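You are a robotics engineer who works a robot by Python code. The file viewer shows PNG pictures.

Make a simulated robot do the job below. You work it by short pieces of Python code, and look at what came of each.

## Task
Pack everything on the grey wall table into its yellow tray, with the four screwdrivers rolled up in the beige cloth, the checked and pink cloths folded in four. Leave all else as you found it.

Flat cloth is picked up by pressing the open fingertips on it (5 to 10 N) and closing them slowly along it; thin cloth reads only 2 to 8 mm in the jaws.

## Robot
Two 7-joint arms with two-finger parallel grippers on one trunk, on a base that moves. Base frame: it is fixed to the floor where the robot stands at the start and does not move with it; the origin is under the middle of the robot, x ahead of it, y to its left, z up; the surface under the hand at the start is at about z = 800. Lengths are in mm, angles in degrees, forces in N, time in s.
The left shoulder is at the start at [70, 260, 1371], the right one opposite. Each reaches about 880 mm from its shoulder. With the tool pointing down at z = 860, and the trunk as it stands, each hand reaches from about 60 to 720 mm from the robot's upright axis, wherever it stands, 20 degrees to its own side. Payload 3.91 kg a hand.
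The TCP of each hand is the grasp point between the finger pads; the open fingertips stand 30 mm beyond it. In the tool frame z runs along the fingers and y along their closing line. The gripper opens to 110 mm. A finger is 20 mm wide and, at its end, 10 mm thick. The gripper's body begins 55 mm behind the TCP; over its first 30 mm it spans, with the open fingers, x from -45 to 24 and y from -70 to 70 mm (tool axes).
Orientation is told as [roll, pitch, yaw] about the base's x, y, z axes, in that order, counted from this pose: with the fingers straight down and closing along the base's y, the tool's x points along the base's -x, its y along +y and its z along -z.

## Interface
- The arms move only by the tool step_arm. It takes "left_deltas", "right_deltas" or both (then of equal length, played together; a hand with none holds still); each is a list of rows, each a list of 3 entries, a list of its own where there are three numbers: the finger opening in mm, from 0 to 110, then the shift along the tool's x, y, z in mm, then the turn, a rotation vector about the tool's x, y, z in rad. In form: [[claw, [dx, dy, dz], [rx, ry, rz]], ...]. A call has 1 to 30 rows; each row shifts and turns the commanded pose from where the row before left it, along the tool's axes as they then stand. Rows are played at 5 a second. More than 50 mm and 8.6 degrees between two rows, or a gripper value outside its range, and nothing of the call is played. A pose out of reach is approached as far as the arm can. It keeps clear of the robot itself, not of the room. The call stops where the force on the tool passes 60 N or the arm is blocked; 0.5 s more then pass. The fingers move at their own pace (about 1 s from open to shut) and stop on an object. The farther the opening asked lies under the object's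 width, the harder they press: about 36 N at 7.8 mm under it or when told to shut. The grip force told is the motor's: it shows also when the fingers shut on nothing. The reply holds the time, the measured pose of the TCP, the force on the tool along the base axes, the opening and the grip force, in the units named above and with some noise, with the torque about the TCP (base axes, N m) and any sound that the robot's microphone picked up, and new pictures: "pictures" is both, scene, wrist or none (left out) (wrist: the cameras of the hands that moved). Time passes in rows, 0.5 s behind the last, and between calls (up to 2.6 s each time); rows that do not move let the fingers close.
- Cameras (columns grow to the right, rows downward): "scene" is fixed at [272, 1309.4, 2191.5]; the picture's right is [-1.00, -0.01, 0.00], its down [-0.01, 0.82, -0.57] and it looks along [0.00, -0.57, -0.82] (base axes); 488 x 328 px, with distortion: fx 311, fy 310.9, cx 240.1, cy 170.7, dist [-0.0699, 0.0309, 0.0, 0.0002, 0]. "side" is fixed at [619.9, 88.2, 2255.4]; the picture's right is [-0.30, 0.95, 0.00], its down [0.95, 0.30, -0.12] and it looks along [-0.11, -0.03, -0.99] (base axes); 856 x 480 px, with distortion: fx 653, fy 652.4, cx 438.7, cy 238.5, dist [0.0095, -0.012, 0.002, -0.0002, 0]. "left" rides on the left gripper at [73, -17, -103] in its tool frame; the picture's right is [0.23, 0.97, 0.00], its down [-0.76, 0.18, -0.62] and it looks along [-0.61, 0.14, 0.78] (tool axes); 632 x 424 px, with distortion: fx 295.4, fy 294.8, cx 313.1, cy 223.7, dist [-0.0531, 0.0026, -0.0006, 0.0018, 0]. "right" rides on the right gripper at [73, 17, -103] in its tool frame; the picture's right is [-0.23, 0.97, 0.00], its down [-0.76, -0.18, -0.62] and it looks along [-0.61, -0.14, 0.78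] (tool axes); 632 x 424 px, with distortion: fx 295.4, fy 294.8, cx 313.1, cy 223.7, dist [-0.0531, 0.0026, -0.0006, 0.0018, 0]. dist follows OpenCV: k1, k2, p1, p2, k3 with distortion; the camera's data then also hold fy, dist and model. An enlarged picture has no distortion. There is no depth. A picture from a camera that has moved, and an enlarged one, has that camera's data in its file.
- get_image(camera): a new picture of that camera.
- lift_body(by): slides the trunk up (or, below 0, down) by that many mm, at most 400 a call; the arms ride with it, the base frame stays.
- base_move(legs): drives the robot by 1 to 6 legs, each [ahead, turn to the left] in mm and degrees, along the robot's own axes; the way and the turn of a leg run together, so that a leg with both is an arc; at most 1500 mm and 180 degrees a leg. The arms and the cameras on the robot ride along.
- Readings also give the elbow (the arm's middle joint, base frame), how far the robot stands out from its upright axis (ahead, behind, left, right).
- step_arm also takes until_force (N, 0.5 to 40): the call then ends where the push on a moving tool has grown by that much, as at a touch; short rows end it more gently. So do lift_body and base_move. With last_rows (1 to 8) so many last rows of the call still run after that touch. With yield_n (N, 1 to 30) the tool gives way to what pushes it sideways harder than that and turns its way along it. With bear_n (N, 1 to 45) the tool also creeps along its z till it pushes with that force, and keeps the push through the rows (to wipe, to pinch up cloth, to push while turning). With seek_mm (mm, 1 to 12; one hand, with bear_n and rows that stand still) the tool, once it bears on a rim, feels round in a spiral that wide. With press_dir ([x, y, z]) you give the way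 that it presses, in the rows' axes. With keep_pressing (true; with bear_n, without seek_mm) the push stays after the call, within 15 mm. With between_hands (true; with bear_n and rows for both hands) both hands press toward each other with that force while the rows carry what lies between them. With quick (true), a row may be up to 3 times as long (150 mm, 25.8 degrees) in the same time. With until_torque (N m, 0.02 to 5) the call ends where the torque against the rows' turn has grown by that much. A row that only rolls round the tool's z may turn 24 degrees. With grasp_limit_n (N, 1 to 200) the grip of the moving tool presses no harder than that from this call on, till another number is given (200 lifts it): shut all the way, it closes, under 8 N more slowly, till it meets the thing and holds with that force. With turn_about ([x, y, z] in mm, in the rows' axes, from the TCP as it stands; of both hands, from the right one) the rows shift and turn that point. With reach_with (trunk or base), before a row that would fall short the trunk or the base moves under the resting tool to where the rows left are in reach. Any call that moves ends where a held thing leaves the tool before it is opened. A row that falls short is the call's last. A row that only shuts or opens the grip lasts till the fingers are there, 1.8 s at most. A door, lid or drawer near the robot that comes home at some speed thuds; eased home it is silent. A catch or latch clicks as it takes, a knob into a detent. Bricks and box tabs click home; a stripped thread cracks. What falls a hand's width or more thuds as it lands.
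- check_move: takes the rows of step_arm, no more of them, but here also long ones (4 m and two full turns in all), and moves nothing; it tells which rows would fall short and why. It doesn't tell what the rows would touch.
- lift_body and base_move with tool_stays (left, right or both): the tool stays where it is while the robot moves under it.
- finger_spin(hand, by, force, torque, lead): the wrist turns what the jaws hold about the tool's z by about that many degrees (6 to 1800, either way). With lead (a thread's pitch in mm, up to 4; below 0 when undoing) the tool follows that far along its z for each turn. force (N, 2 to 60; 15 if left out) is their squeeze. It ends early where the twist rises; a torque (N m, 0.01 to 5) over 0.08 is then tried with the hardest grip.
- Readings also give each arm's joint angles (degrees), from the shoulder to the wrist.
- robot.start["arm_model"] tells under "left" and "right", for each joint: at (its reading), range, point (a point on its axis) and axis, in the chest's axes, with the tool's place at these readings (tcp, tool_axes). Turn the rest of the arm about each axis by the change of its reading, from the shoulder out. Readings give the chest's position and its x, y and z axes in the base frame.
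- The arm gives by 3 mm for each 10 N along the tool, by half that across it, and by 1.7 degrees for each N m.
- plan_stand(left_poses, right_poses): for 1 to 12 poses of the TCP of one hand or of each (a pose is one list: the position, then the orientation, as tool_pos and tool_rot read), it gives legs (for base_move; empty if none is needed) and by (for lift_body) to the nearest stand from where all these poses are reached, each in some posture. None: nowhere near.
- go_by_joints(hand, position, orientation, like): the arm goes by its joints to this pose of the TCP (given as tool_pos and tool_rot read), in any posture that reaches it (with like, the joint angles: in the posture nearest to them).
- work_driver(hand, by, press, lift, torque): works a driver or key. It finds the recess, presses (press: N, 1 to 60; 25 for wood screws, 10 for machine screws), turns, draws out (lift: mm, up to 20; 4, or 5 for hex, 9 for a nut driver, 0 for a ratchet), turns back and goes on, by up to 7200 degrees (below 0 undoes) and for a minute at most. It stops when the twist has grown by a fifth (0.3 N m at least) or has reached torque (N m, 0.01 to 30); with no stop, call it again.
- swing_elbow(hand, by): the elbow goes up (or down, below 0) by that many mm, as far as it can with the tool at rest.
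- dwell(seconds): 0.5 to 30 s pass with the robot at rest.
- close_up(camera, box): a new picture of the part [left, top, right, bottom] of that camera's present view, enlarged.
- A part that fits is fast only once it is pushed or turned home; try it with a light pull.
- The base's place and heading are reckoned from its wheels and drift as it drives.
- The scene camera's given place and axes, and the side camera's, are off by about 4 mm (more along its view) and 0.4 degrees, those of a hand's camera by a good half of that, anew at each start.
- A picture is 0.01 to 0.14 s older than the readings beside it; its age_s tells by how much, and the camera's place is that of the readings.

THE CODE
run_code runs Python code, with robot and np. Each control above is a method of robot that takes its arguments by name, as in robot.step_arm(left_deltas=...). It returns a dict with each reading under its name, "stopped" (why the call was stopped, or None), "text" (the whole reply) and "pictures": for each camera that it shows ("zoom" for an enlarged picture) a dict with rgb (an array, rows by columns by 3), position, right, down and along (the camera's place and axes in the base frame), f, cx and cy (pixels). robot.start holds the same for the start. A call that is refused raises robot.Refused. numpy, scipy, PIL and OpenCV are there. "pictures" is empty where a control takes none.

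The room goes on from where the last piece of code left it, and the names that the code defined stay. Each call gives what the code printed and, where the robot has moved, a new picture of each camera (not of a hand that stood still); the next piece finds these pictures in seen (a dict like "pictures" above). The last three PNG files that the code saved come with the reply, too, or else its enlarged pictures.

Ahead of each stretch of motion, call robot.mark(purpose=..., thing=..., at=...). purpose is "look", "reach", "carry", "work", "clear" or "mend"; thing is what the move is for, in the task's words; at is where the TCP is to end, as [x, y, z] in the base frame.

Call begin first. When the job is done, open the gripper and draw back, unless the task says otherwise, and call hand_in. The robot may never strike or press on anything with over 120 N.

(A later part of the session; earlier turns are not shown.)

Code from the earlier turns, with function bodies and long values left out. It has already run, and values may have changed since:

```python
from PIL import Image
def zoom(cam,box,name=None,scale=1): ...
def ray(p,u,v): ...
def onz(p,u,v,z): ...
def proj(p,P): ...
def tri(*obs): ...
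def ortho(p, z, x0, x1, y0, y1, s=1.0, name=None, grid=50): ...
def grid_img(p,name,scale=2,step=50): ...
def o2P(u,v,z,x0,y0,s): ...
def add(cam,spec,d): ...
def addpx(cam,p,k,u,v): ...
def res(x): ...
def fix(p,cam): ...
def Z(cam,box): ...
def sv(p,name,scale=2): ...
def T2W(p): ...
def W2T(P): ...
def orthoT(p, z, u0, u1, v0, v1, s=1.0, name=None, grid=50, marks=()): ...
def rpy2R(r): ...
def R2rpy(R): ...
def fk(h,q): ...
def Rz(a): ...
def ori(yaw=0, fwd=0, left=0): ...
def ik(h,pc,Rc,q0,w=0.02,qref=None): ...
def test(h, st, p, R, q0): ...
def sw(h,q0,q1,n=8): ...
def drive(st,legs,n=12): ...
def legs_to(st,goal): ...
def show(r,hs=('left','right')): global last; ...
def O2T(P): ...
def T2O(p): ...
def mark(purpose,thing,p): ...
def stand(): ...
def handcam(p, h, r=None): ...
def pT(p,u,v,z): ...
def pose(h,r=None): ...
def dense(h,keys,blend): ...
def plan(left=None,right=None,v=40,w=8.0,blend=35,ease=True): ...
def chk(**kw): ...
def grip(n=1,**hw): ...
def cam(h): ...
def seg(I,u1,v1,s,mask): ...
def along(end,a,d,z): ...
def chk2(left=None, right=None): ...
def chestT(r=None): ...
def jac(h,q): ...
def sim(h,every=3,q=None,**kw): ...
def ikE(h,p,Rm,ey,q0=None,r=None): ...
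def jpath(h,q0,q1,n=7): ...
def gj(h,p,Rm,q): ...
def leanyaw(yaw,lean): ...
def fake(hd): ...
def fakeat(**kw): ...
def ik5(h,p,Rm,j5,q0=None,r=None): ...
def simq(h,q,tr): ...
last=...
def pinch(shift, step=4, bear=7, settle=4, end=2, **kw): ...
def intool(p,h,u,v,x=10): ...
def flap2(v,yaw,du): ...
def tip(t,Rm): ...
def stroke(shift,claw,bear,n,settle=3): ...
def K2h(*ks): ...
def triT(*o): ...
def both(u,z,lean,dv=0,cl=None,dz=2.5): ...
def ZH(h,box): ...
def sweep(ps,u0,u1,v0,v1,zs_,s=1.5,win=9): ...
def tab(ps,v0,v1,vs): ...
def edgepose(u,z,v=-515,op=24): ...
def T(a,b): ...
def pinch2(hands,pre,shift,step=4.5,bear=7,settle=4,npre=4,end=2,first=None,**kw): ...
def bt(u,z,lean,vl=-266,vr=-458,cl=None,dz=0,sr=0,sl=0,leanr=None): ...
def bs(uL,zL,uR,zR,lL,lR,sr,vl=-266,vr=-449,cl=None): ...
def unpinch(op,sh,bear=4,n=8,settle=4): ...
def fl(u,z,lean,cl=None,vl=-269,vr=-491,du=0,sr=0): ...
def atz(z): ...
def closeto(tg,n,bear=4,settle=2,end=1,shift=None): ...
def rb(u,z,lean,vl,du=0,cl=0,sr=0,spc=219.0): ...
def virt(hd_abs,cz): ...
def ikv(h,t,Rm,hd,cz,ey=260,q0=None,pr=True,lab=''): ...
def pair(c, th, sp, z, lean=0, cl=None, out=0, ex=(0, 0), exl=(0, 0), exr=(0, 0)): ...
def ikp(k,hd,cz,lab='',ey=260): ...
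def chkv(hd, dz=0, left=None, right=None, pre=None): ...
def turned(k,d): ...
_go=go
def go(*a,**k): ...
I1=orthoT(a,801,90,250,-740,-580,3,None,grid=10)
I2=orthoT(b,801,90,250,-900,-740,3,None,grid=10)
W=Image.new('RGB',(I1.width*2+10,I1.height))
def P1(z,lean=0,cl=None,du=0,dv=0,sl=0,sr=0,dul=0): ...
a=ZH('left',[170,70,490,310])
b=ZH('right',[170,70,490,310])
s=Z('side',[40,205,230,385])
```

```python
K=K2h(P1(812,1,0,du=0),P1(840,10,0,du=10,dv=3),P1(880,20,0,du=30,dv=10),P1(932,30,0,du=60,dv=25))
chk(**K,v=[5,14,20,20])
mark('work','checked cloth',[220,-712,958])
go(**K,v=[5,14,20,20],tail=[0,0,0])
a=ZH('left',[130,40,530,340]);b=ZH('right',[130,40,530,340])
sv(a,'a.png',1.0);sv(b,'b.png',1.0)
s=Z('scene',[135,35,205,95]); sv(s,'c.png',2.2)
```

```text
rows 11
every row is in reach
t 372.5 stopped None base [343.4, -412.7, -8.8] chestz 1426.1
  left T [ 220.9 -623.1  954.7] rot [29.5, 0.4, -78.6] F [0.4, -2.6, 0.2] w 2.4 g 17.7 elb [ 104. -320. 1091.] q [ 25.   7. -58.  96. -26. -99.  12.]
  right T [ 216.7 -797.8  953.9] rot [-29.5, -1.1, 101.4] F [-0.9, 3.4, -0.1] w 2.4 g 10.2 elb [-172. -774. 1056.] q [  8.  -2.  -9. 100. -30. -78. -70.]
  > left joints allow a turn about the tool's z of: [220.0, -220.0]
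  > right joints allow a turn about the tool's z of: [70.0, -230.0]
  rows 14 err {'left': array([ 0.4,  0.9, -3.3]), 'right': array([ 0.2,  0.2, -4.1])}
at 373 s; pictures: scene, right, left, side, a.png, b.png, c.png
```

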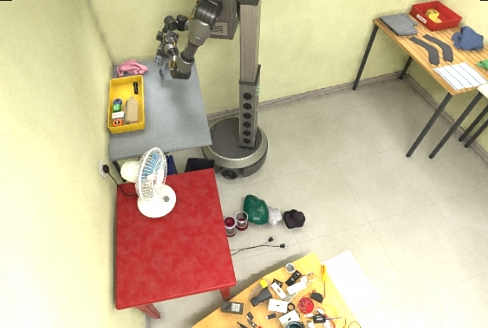

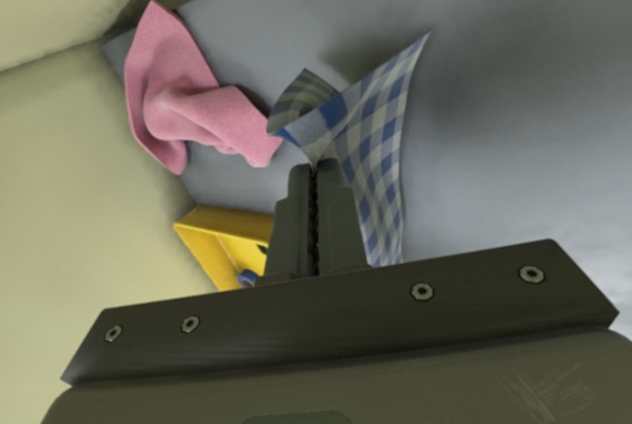

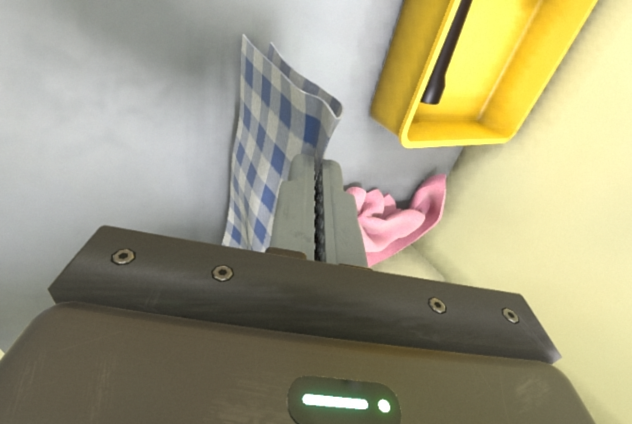

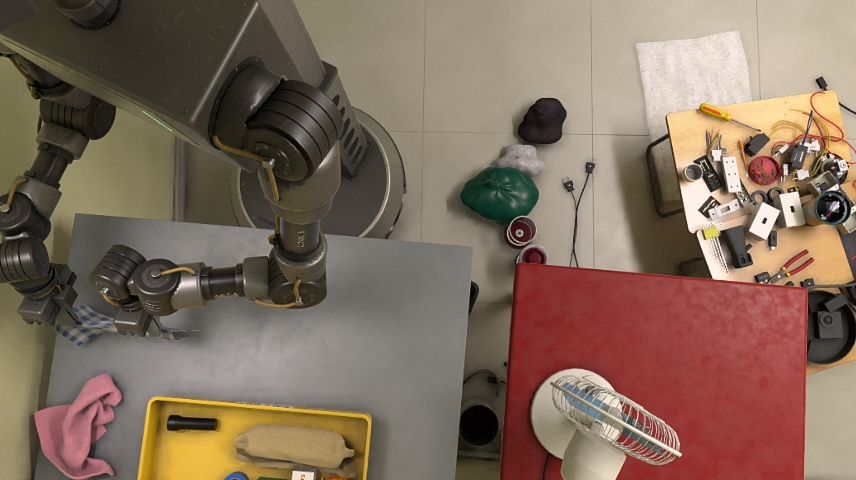

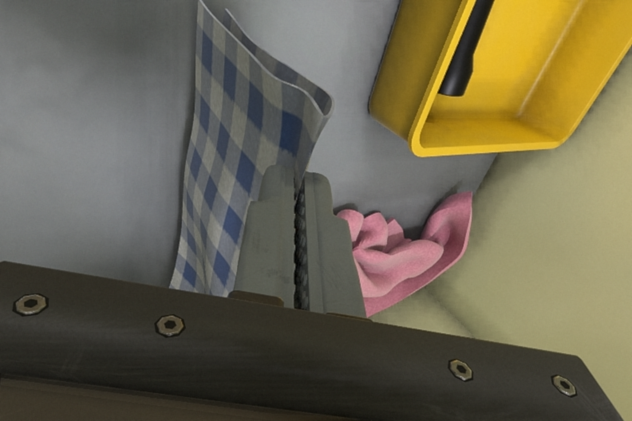

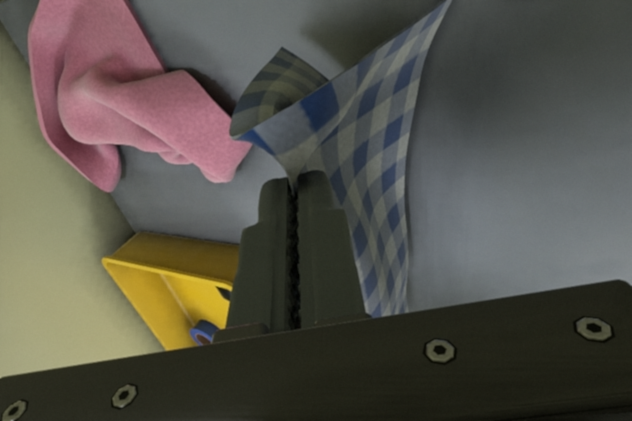

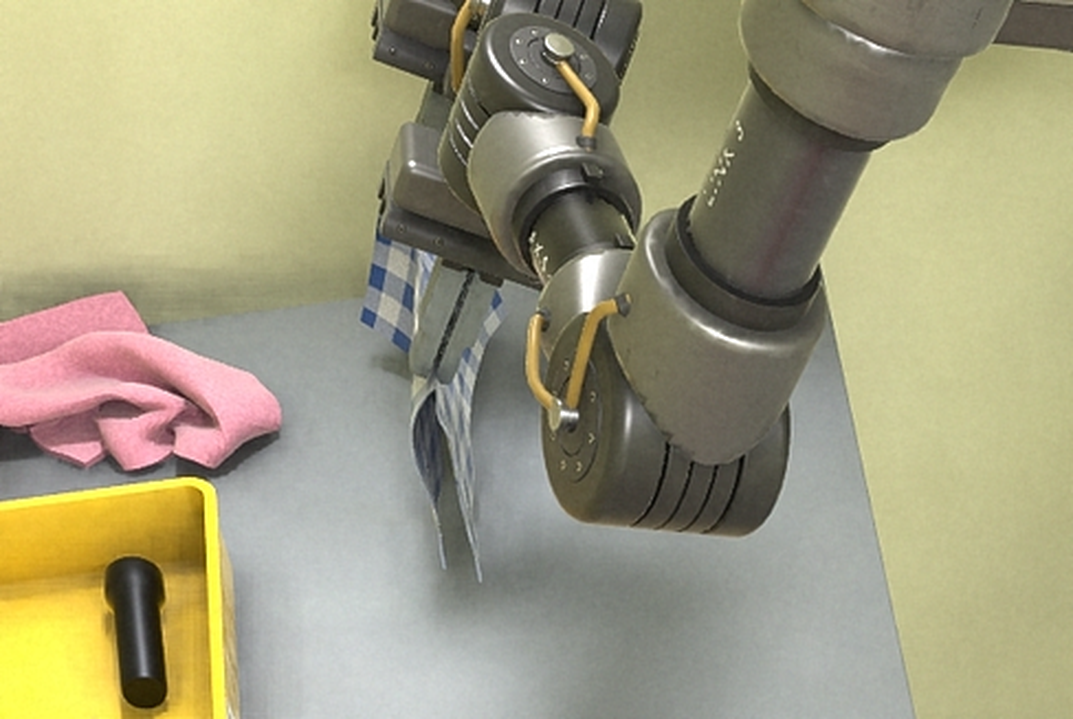

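```python
mark('work','checked cloth',[275,-540,955])
show(robot.base_move(legs=[[0,19.5]]))
print(stand())
a=cam('left');b=cam('right')
s=Z('scene',[130,55,200,115]); sv(s,'c.png',2.2)
s2=Z('side',[130,290,300,410]); sv(s2,'b.png',1.3)
```

```text
t 374.7 stopped None base [345.0, -418.3, 10.8] chestz 1426.1
  left T [ 239.6 -465.7  954.9] rot [29.8, 0.7, -59.1] F [1.2, -2.3, 0.3] w 2.4 g 17.7 elb [  29. -218. 1092.] q [ 26.   7. -58.  96. -26. -99.  12.]
  right T [ 294.8 -631.4  953.6] rot [-29.5, -1.2, 121.0] F [-1.7, 2.6, -0.5] w 2.4 g 9.6 elb [ -79. -740. 1056.] q [  8.  -1.  -9. 100. -30. -77. -70.]
[-228.04515238 -493.3023266    -1.88165408]
at 375 s; pictures: scene, right, left, side, c.png, b.png
```

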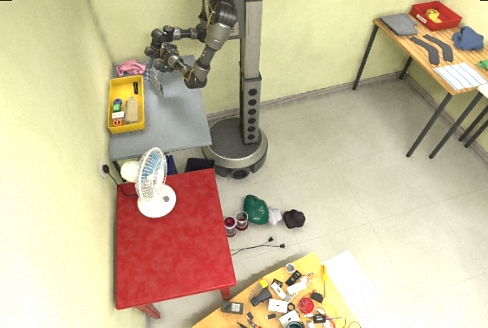

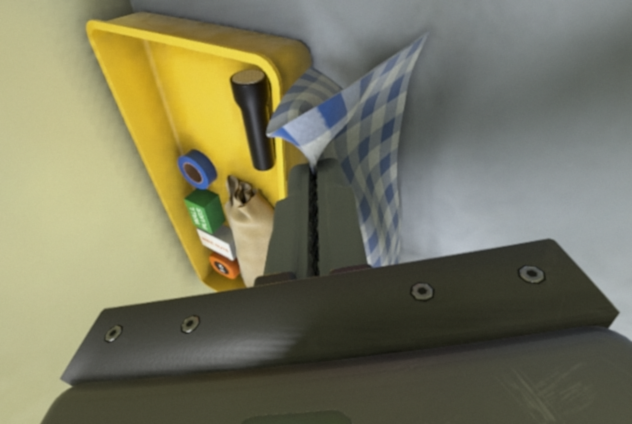

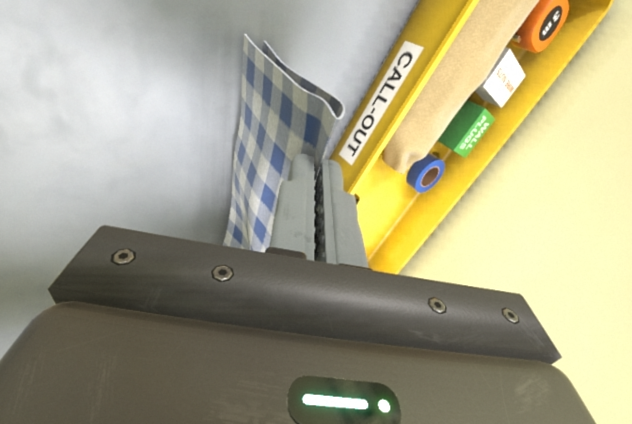

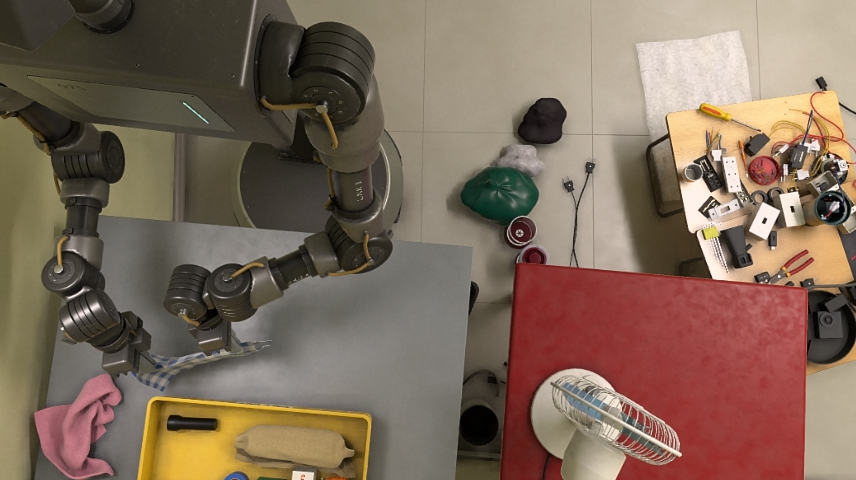

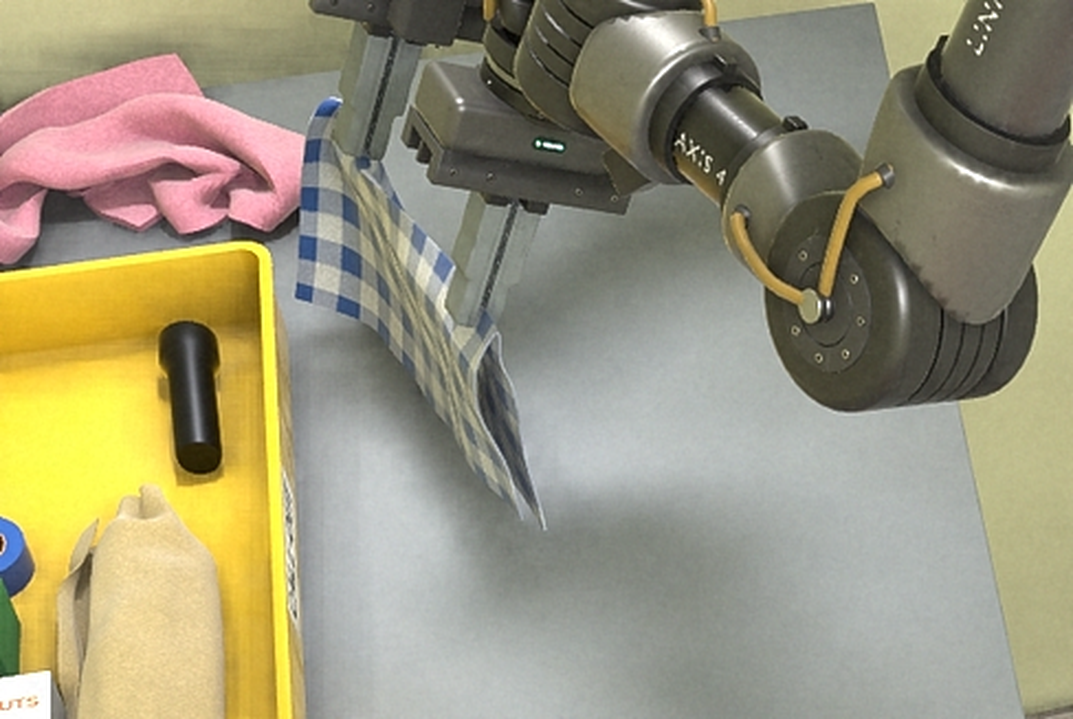

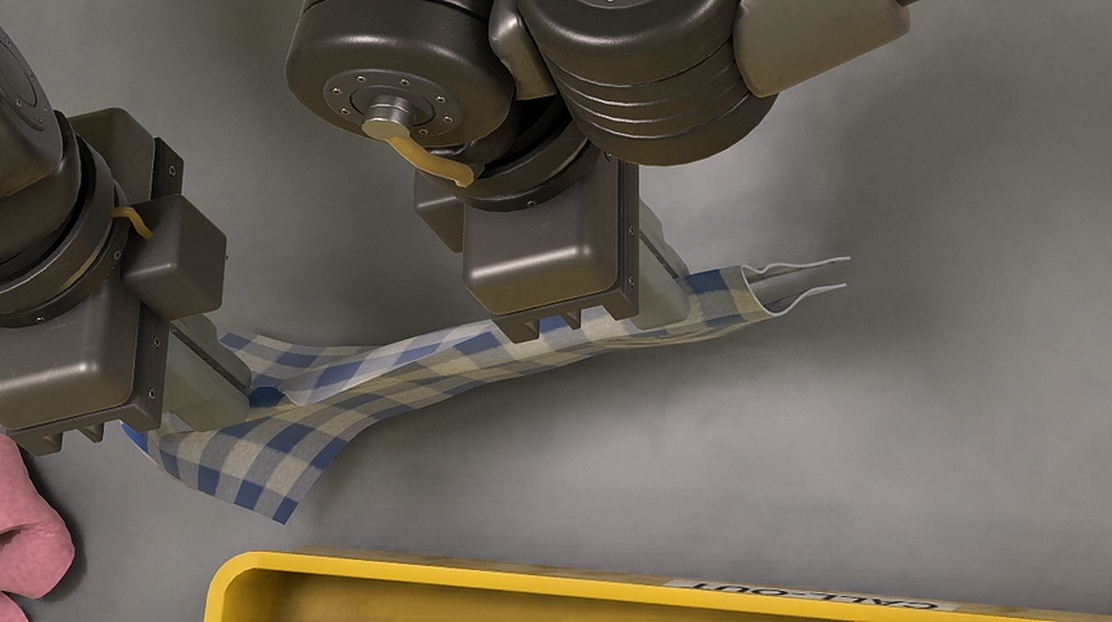

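```python
print(triT((s,545/2.2,530/2.2),(s2,849/1.3,258/1.3)),triT((s,523/2.2,520/2.2),(s2,845/1.3,285/1.3)),triT((s,296/2.2,298/2.2),(s2,284/1.3,524/1.3)))
print(triT((b,428,33),(s2,228/1.3,334/1.3)), triT((b,268,135),(s2,122/1.3,425/1.3)))
def tips():
    return [pose(h)[0]+30*pose(h)[1][:,2] for h in('left','right')]
tl,tr_=tips();print(tl,tr_,np.linalg.norm(tl-tr_),np.degrees(np.arctan2(tr_[0]-tl[0],tl[1]-tr_[1])))
th=42;d=np.array([np.cos(np.radians(th)),np.sin(np.radians(th))]);C=np.array([186,-510.]);F=C-51*d
SP=173.5
ks=[pair(F+155*d,th-4,SP,927,28,0),pair(F+140*d,th-2,SP,917,28,0),pair(F+92*d,th,SP,898,28,0),pair(F+6*d,th,SP,813,30,0),pair(F,th,SP,809,30,0)]
chk(**K2h(*ks),v=[25,14,14,16,8])
print(F,F+155*d)
```

```text
(array([ 240.7, -421.5,  809.3]), [0.3, 0.3]) (array([ 251.1, -419.2,  820.6]), [0.5, 0.5]) (array([ 367.7, -638.4,  822.8]), [0.3, 0.3])
(array([ 291.3, -672.2,  821.5]), [1.9, 1.9]) (array([ 319.7, -655.7,  946. ]), [1.5, 1.5])
[ 253.68616878 -460.7347572   928.86897925] [ 308.65524033 -626.19082605  927.49505562] 174.35365557595782 18.37791110844499
rows 20
every row is in reach
[ 148.0996139  -544.12566092] [ 263.28706185 -440.41041694]
at 377 s; pictures: scene, side
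```

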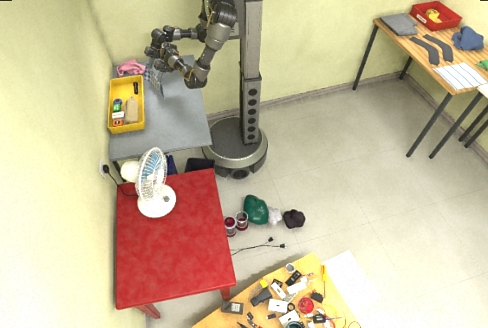

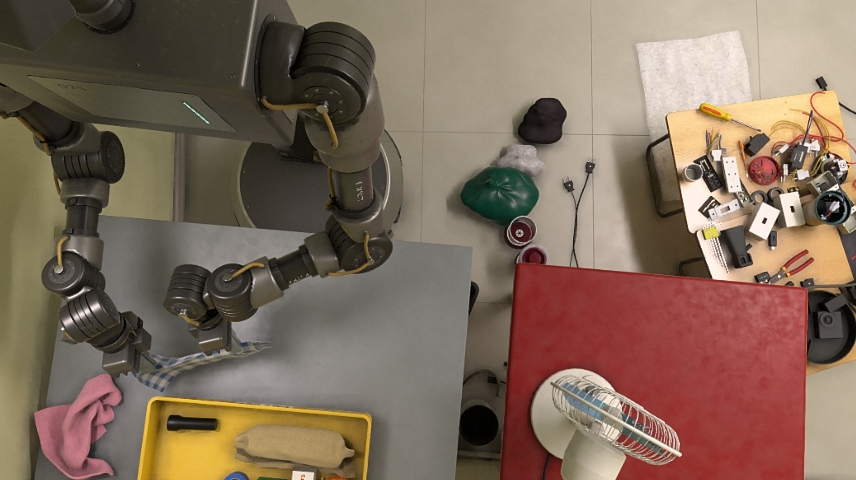

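```python
C=np.array([182,-510.]);F=C-51*d
ks=[pair(F+155*d,th-5,SP,926,28,0),pair(F+142*d,th-3,SP,916,28,0),pair(F+90*d,th,SP,896,28,0),pair(F+5*d,th,SP,813,30,0),pair(F,th,SP,809.5,30,0)]
mark('work','checked cloth',[F[0]-11,F[1]-10,835])
go(**K2h(*ks),v=[25,14,14,16,8],blend=15,tail=[0])
a=cam('left');b=cam('right')
s=Z('scene',[140,55,210,115]); sv(s,'c.png',2.2)
s2=Z('side',[130,230,330,390]); orthoT(s2,802,20,360,-690,-330,2.5,'b.png')
```

```text
t 381.2 stopped None base [345.0, -418.3, 10.8] chestz 1426.0
  left T [  75.2 -488.9  835.2] rot [30.1, 0.0, -35.3] F [0.7, 0.1, 0.6] w 2.4 g 17.2 elb [ -15. -253. 1072.] q [  21.    2.  -86.   83.  -17. -102.   53.]
  right T [ 190.2 -618.2  835.8] rot [-30.1, 0.0, 144.8] F [-1.1, 1.0, -0.1] w 2.4 g 9.6 elb [-160. -783. 1048.] q [ -4.   6. -14.  92. -34. -55. -85.]
  > left joints allow a turn about the tool's z of: [50.0, -190.0]
  > right joints allow a turn about the tool's z of: [50.0, -180.0]
  rows 21 err {'left': array([ 0.3,  0.8, -0.3]), 'right': array([-0.8,  0.5,  0.3])}
at 381 s; pictures: scene, right, left, side, c.png, b.png
```

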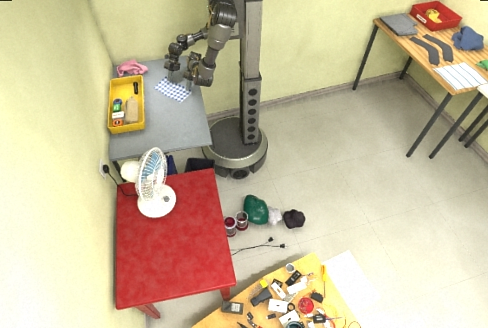

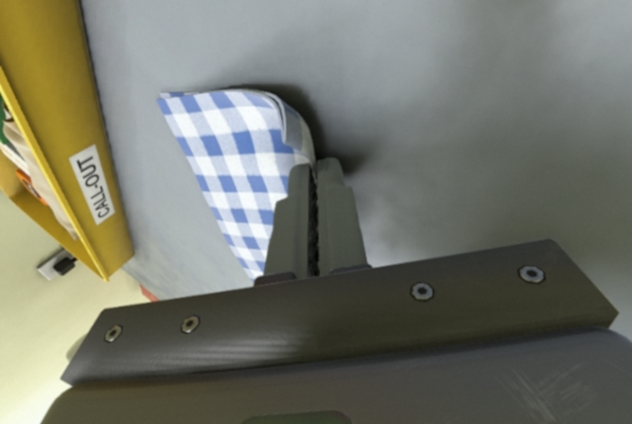

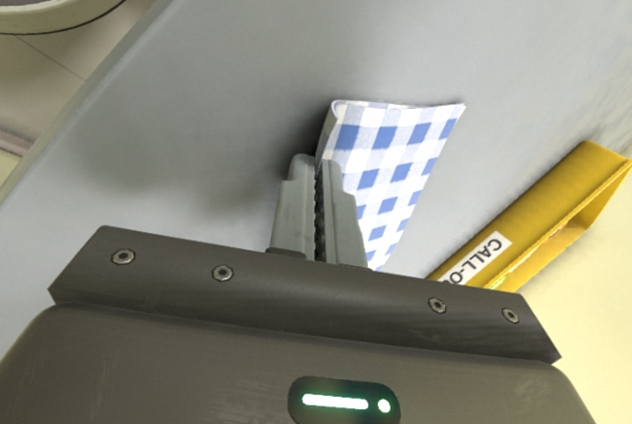

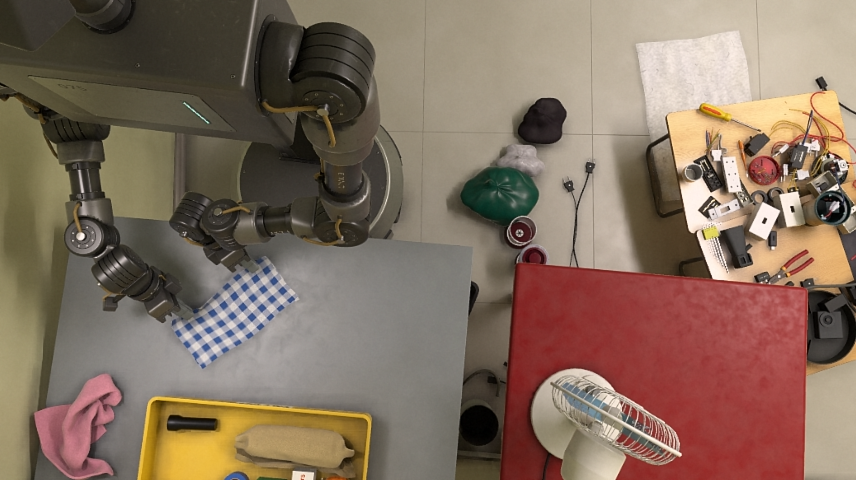

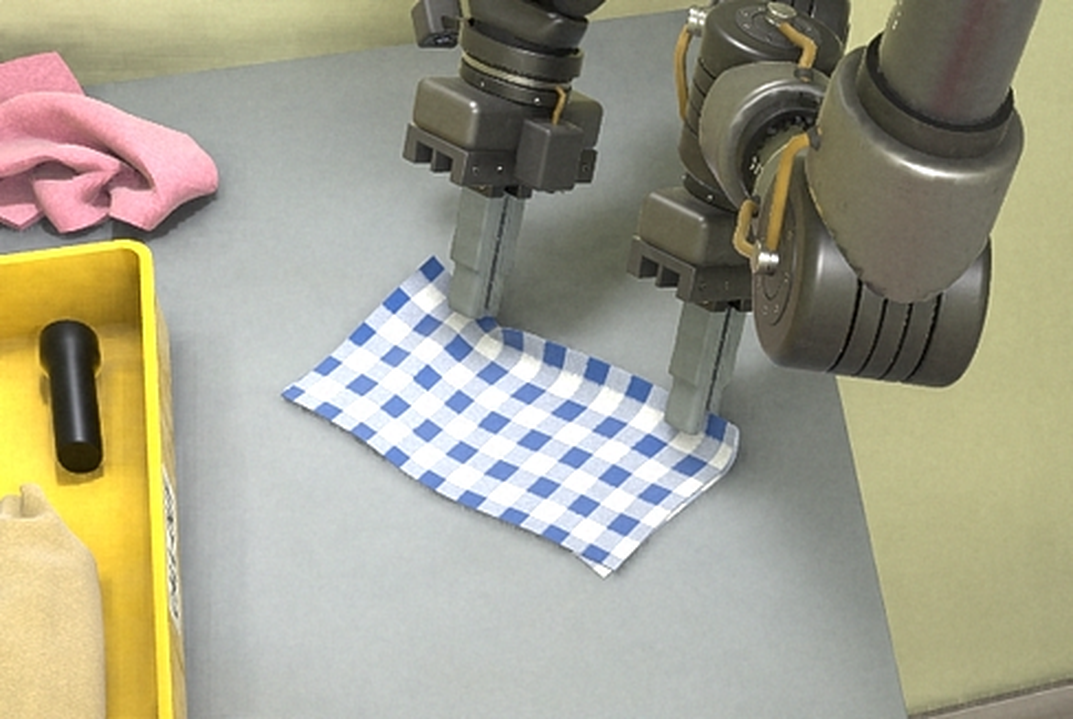

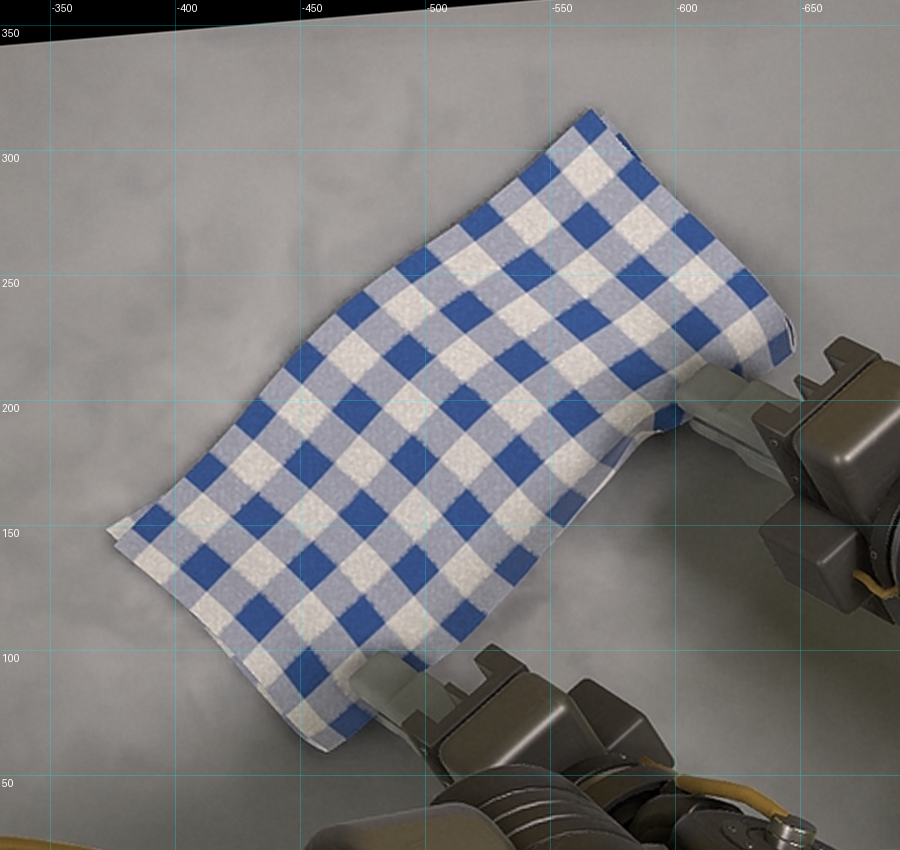

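```python
ks=[pair(F-2*d,th,SP,811.5,30,10),pair(F-6*d,th,SP,813,30,18),pair(F-26*d,th,SP,813.5,30,18),pair(F-32*d,th,SP,842,28,24)]
chk(**K2h(*ks),v=[2,3,9,14])
mark('clear','checked cloth',[F[0]-35,F[1]-30,868])
go(**K2h(*ks),v=[2,3,9,14],blend=6)
a=cam('left');b=cam('right')
s=Z('scene',[140,55,210,115]); sv(s,'c.png',2.2)
s2=Z('side',[130,230,330,390]); orthoT(s2,802,20,360,-690,-330,2.5,'b.png')
```

```text
rows 9
every row is in reach
t 383.4 stopped None base [345.0, -418.3, 10.8] chestz 1425.6
  left T [  51.5 -511.   868. ] rot [28.2, 0.1, -35.4] F [-0.4, 0.7, 0.4] w 22.4 g 0.0 elb [ -31. -265. 1067.] q [  18.    0.  -83.   89.  -17. -108.   51.]
  right T [ 167.9 -639.7  868.7] rot [-27.8, 0.3, 144.6] F [0.1, 0.2, -0.6] w 22.8 g 0.1 elb [-176. -786. 1048.] q [ -6.   6.  -7. 102. -49. -63. -75.]
  > left joints allow a turn about the tool's z of: [30.0, -170.0]
  > right joints allow a turn about the tool's z of: [50.0, -180.0]
  rows 9 err {'left': array([-0.3, -0.5, -0.5]), 'right': array([-0. , -0.3,  0.2])}
at 383 s; pictures: scene, right, left, side, c.png, b.png
```

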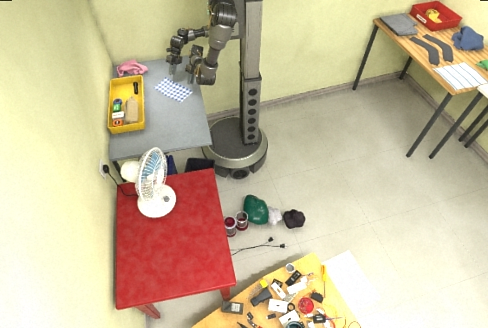

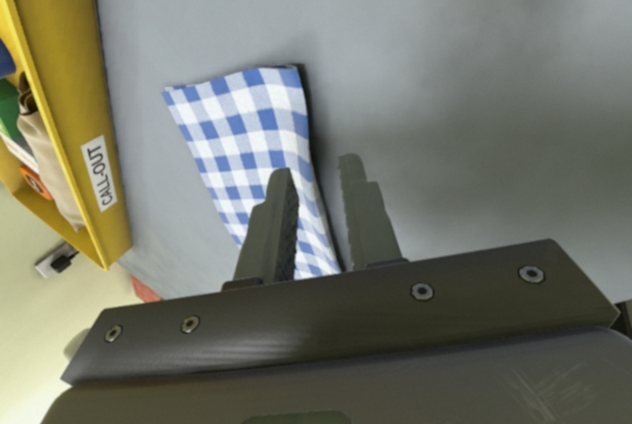

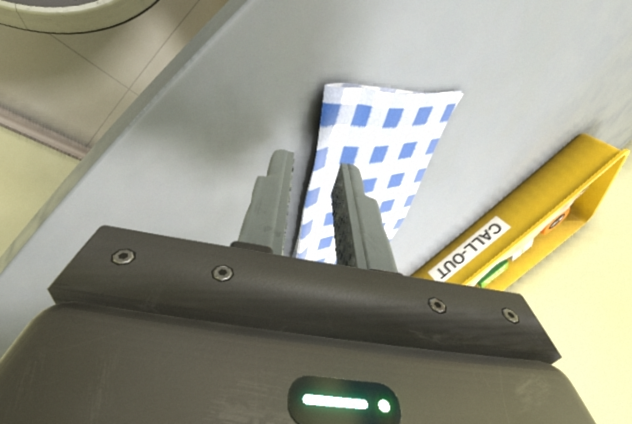

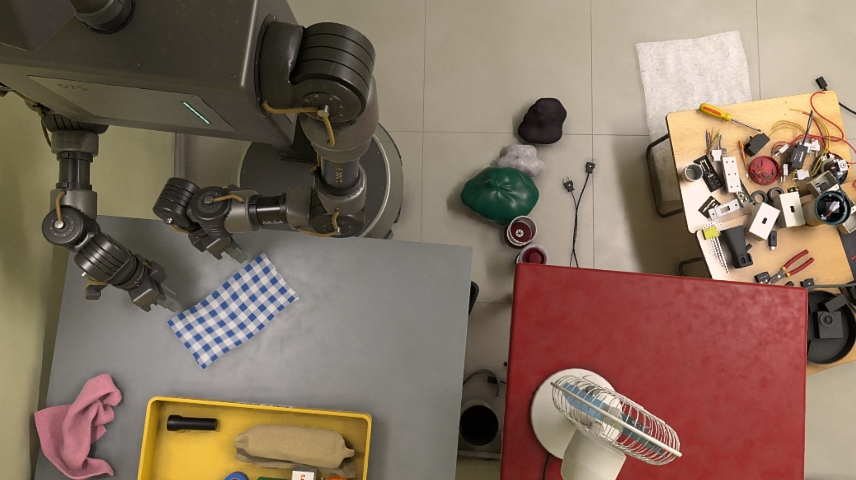

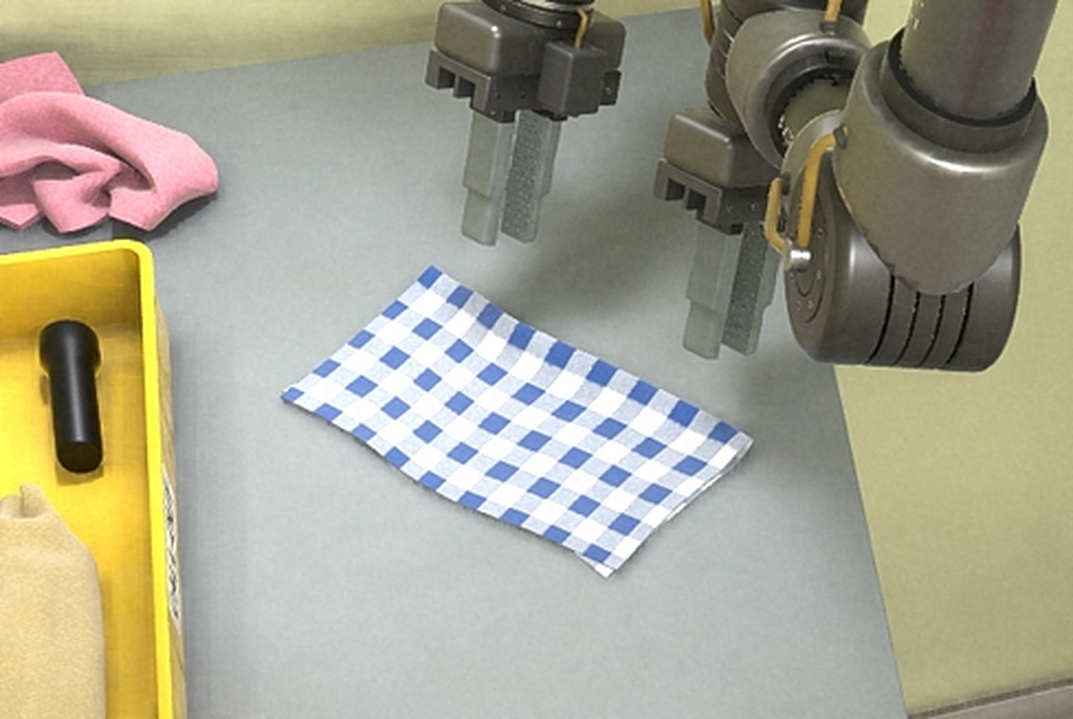

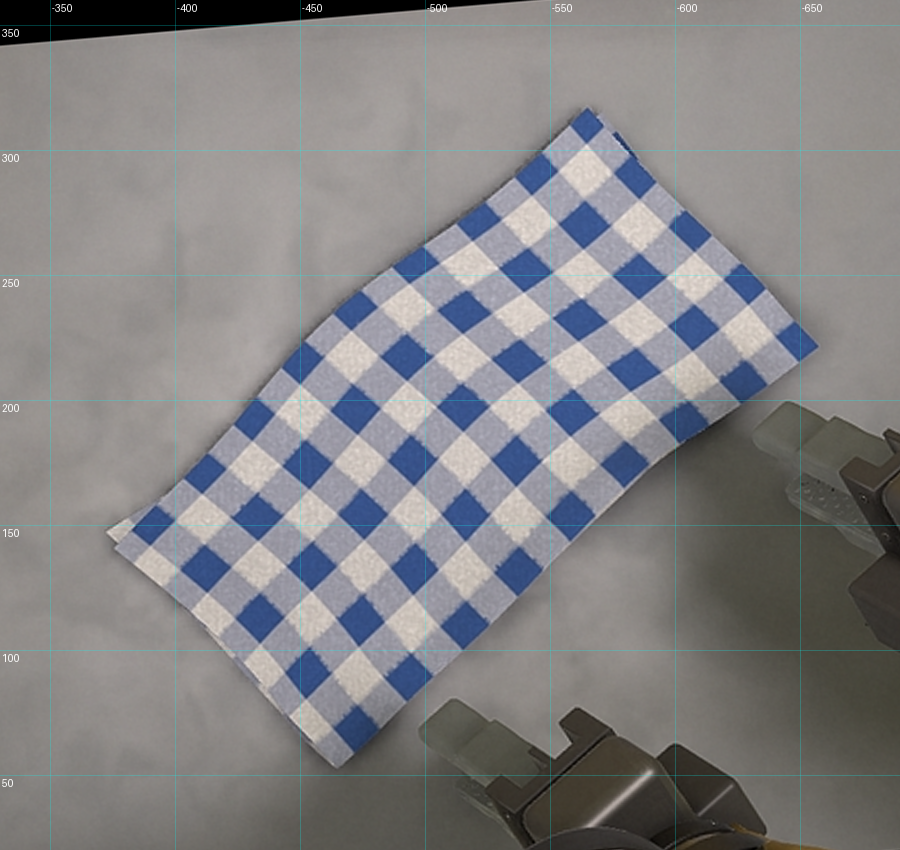

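```python
C2=np.array([190.4,-510.6]);th2=-44.2
ks=[pair((150,-545),10,150,846,14,30),pair((180,-518),-30,126,835,4,38),pair(C2,th2,113,818,0,40),pair(C2,th2,113,805,0,40)]
K=K2h(*ks);chk(**K,v=[40,35,15,7],w=8)
ks2=ks+[pair(C2,th2,113,815,0),pair(C2+[12,0],th2,113,860,0,ex=(10,0)),pair(C2+[50,-5],th2+8,113,925,0,ex=(24,0)),pair((300,-550),-5,113,985,30)]
chk(**K2h(*ks2),v=40)
```

```text
rows 15
every row is in reach
rows 21
every row is in reach
at 383 s; pictures: scene, side
```

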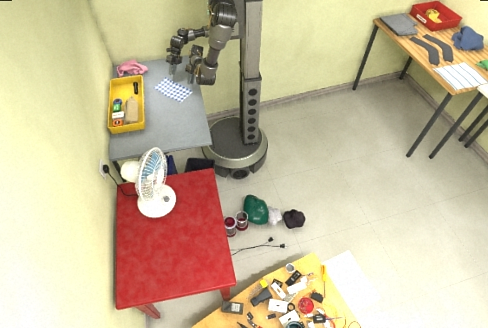

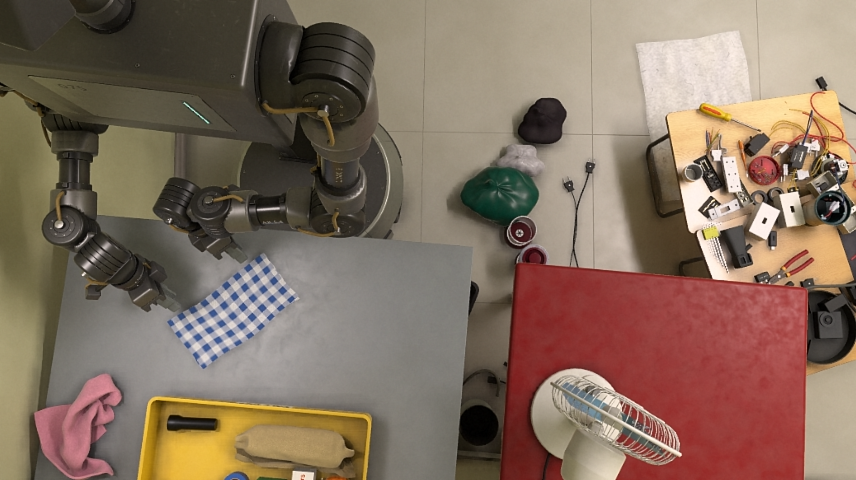

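```python
mark('reach','checked cloth',[C2[0],C2[1],833])
go(**K,v=[40,35,15,7],w=8,blend=20)
a=cam('left');b=cam('right')
s=Z('scene',[140,55,210,115]); sv(s,'c.png',2.2)
I1=orthoT(a,802,170,330,-540,-380,3,None,grid=20,marks=[(236.5,-463.3),(232.4,-467.6),C2]);I2=orthoT(b,803,60,220,-640,-480,3,None,grid=20,marks=[(149.2,-553.2),(144.3,-558.2),C2])
W=Image.new('RGB',(I1.width*2+10,I1.height));W.paste(I1,(0,0));W.paste(I2,(I1.width+10,0));W.save('a.png')
```

```text
t 386.8 stopped None base [345.0, -418.3, 10.8] chestz 1425.6
  left T [ 229.7 -469.2  835.1] rot [0.2, -0.3, -121.4] F [0.6, 0.4, 0.6] w 40.5 g 0.1 elb [  29. -280. 1094.] q [ 24.  -4. -31.  61. -57. -79. -46.]
  right T [ 151.5 -550.5  834.9] rot [0.0, 0.0, 58.5] F [-0.2, 0.5, 0.2] w 38.4 g 0.2 elb [-111. -715. 1052.] q [  4.  -3. -36.  86.   9. -91. -20.]
  > left joints allow a turn about the tool's z of: [210.0, -100.0]
  > right joints allow a turn about the tool's z of: [100.0, -310.0]
  rows 15 err {'left': array([-0.1,  0.9,  0.1]), 'right': array([ 0.4,  0.6, -0.1])}
at 387 s; pictures: scene, right, left, side, c.png, a.png
```

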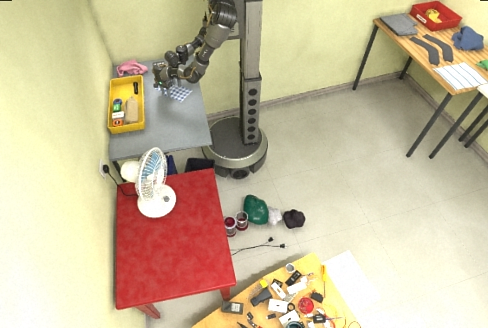

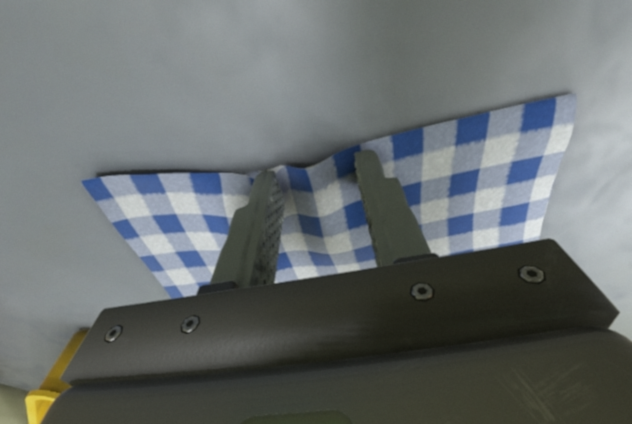

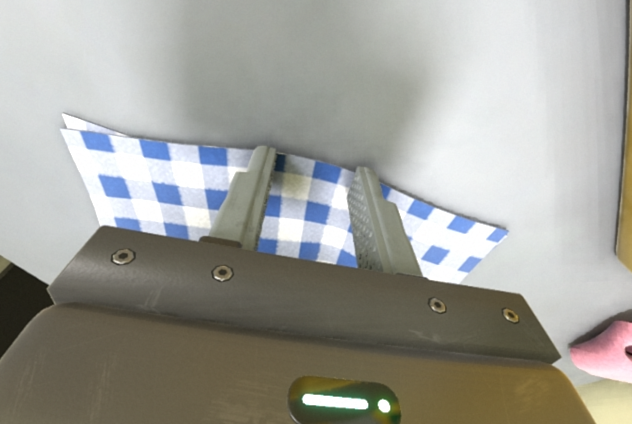

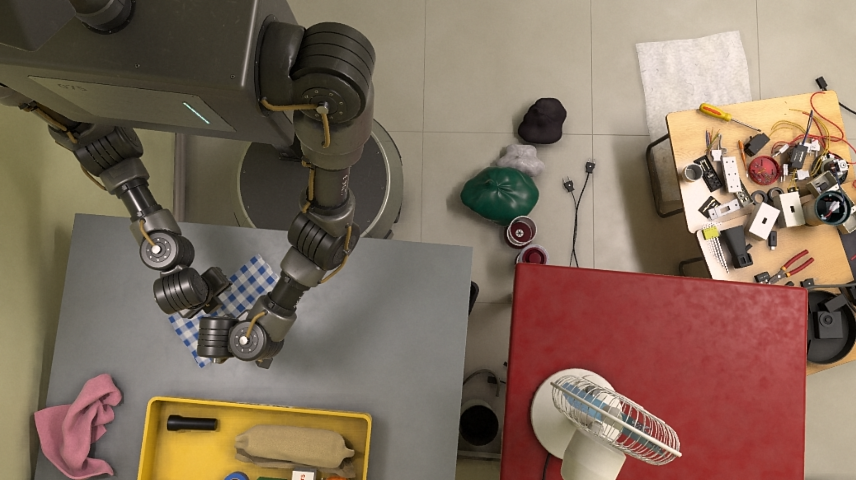

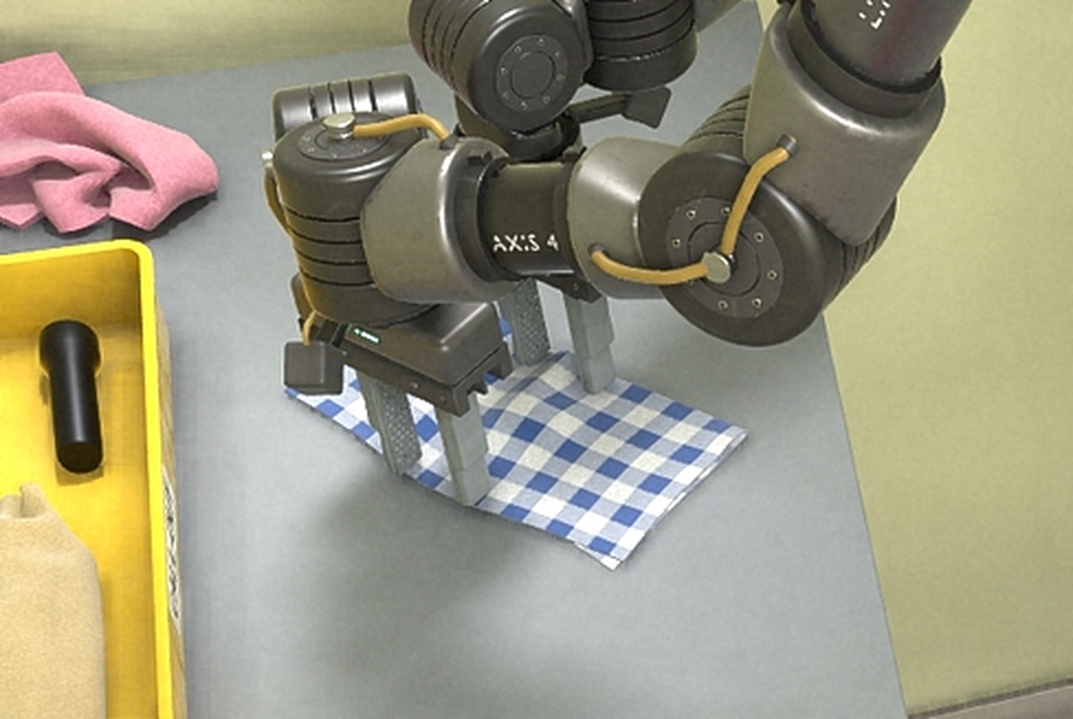

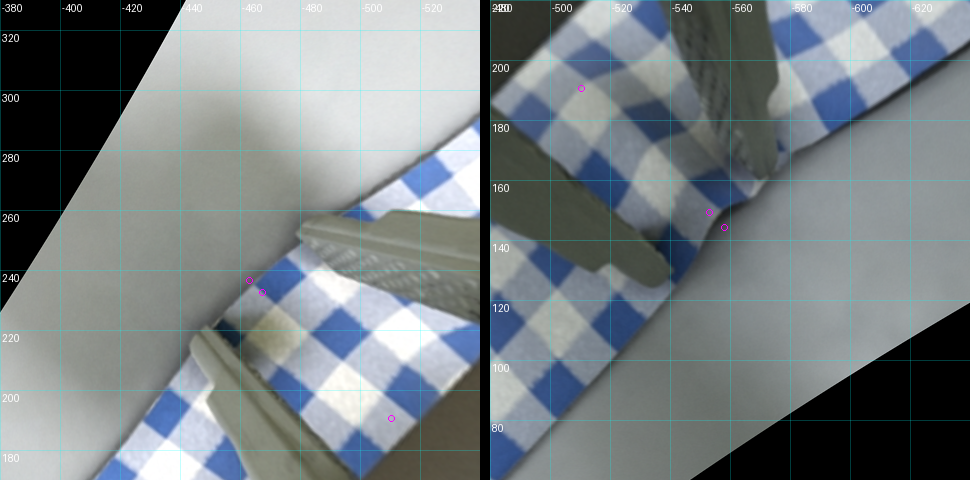

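```python
mark('work','checked cloth',[C2[0],C2[1],832])
pinch({'left':(0,0,0),'right':(0,0,0)},step=4,bear=7,end=3)
a=ZH('left',[170,70,490,310]);b=ZH('right',[170,70,490,310])
sv(a,'a.png',1.1);sv(b,'b.png',1.1)
s=Z('scene',[150,70,200,110]); sv(s,'c.png',2.0)
```

```text
t 395.3 stopped None base [345.0, -418.3, 10.8] chestz 1425.7
  left T [ 229.4 -470.   832. ] rot [0.1, -0.3, -121.6] F [-0.6, 1.2, 8.3] w 3.1 g 16.3 elb [  32. -280. 1096.] q [ 25.  -4. -32.  60. -56. -78. -46.]
  right T [ 151.5 -550.2  832.4] rot [0.1, -0.6, 58.5] F [-0.4, 0.5, 7.0] w 2.7 g 9.2 elb [-112. -714. 1052.] q [  4.  -3. -35.  85.   9. -90. -21.]
  > left joints allow a turn about the tool's z of: [190.0, -90.0]
  > right joints allow a turn about the tool's z of: [90.0, -310.0]
at 395 s; pictures: scene, right, left, side, a.png, b.png, c.png
```

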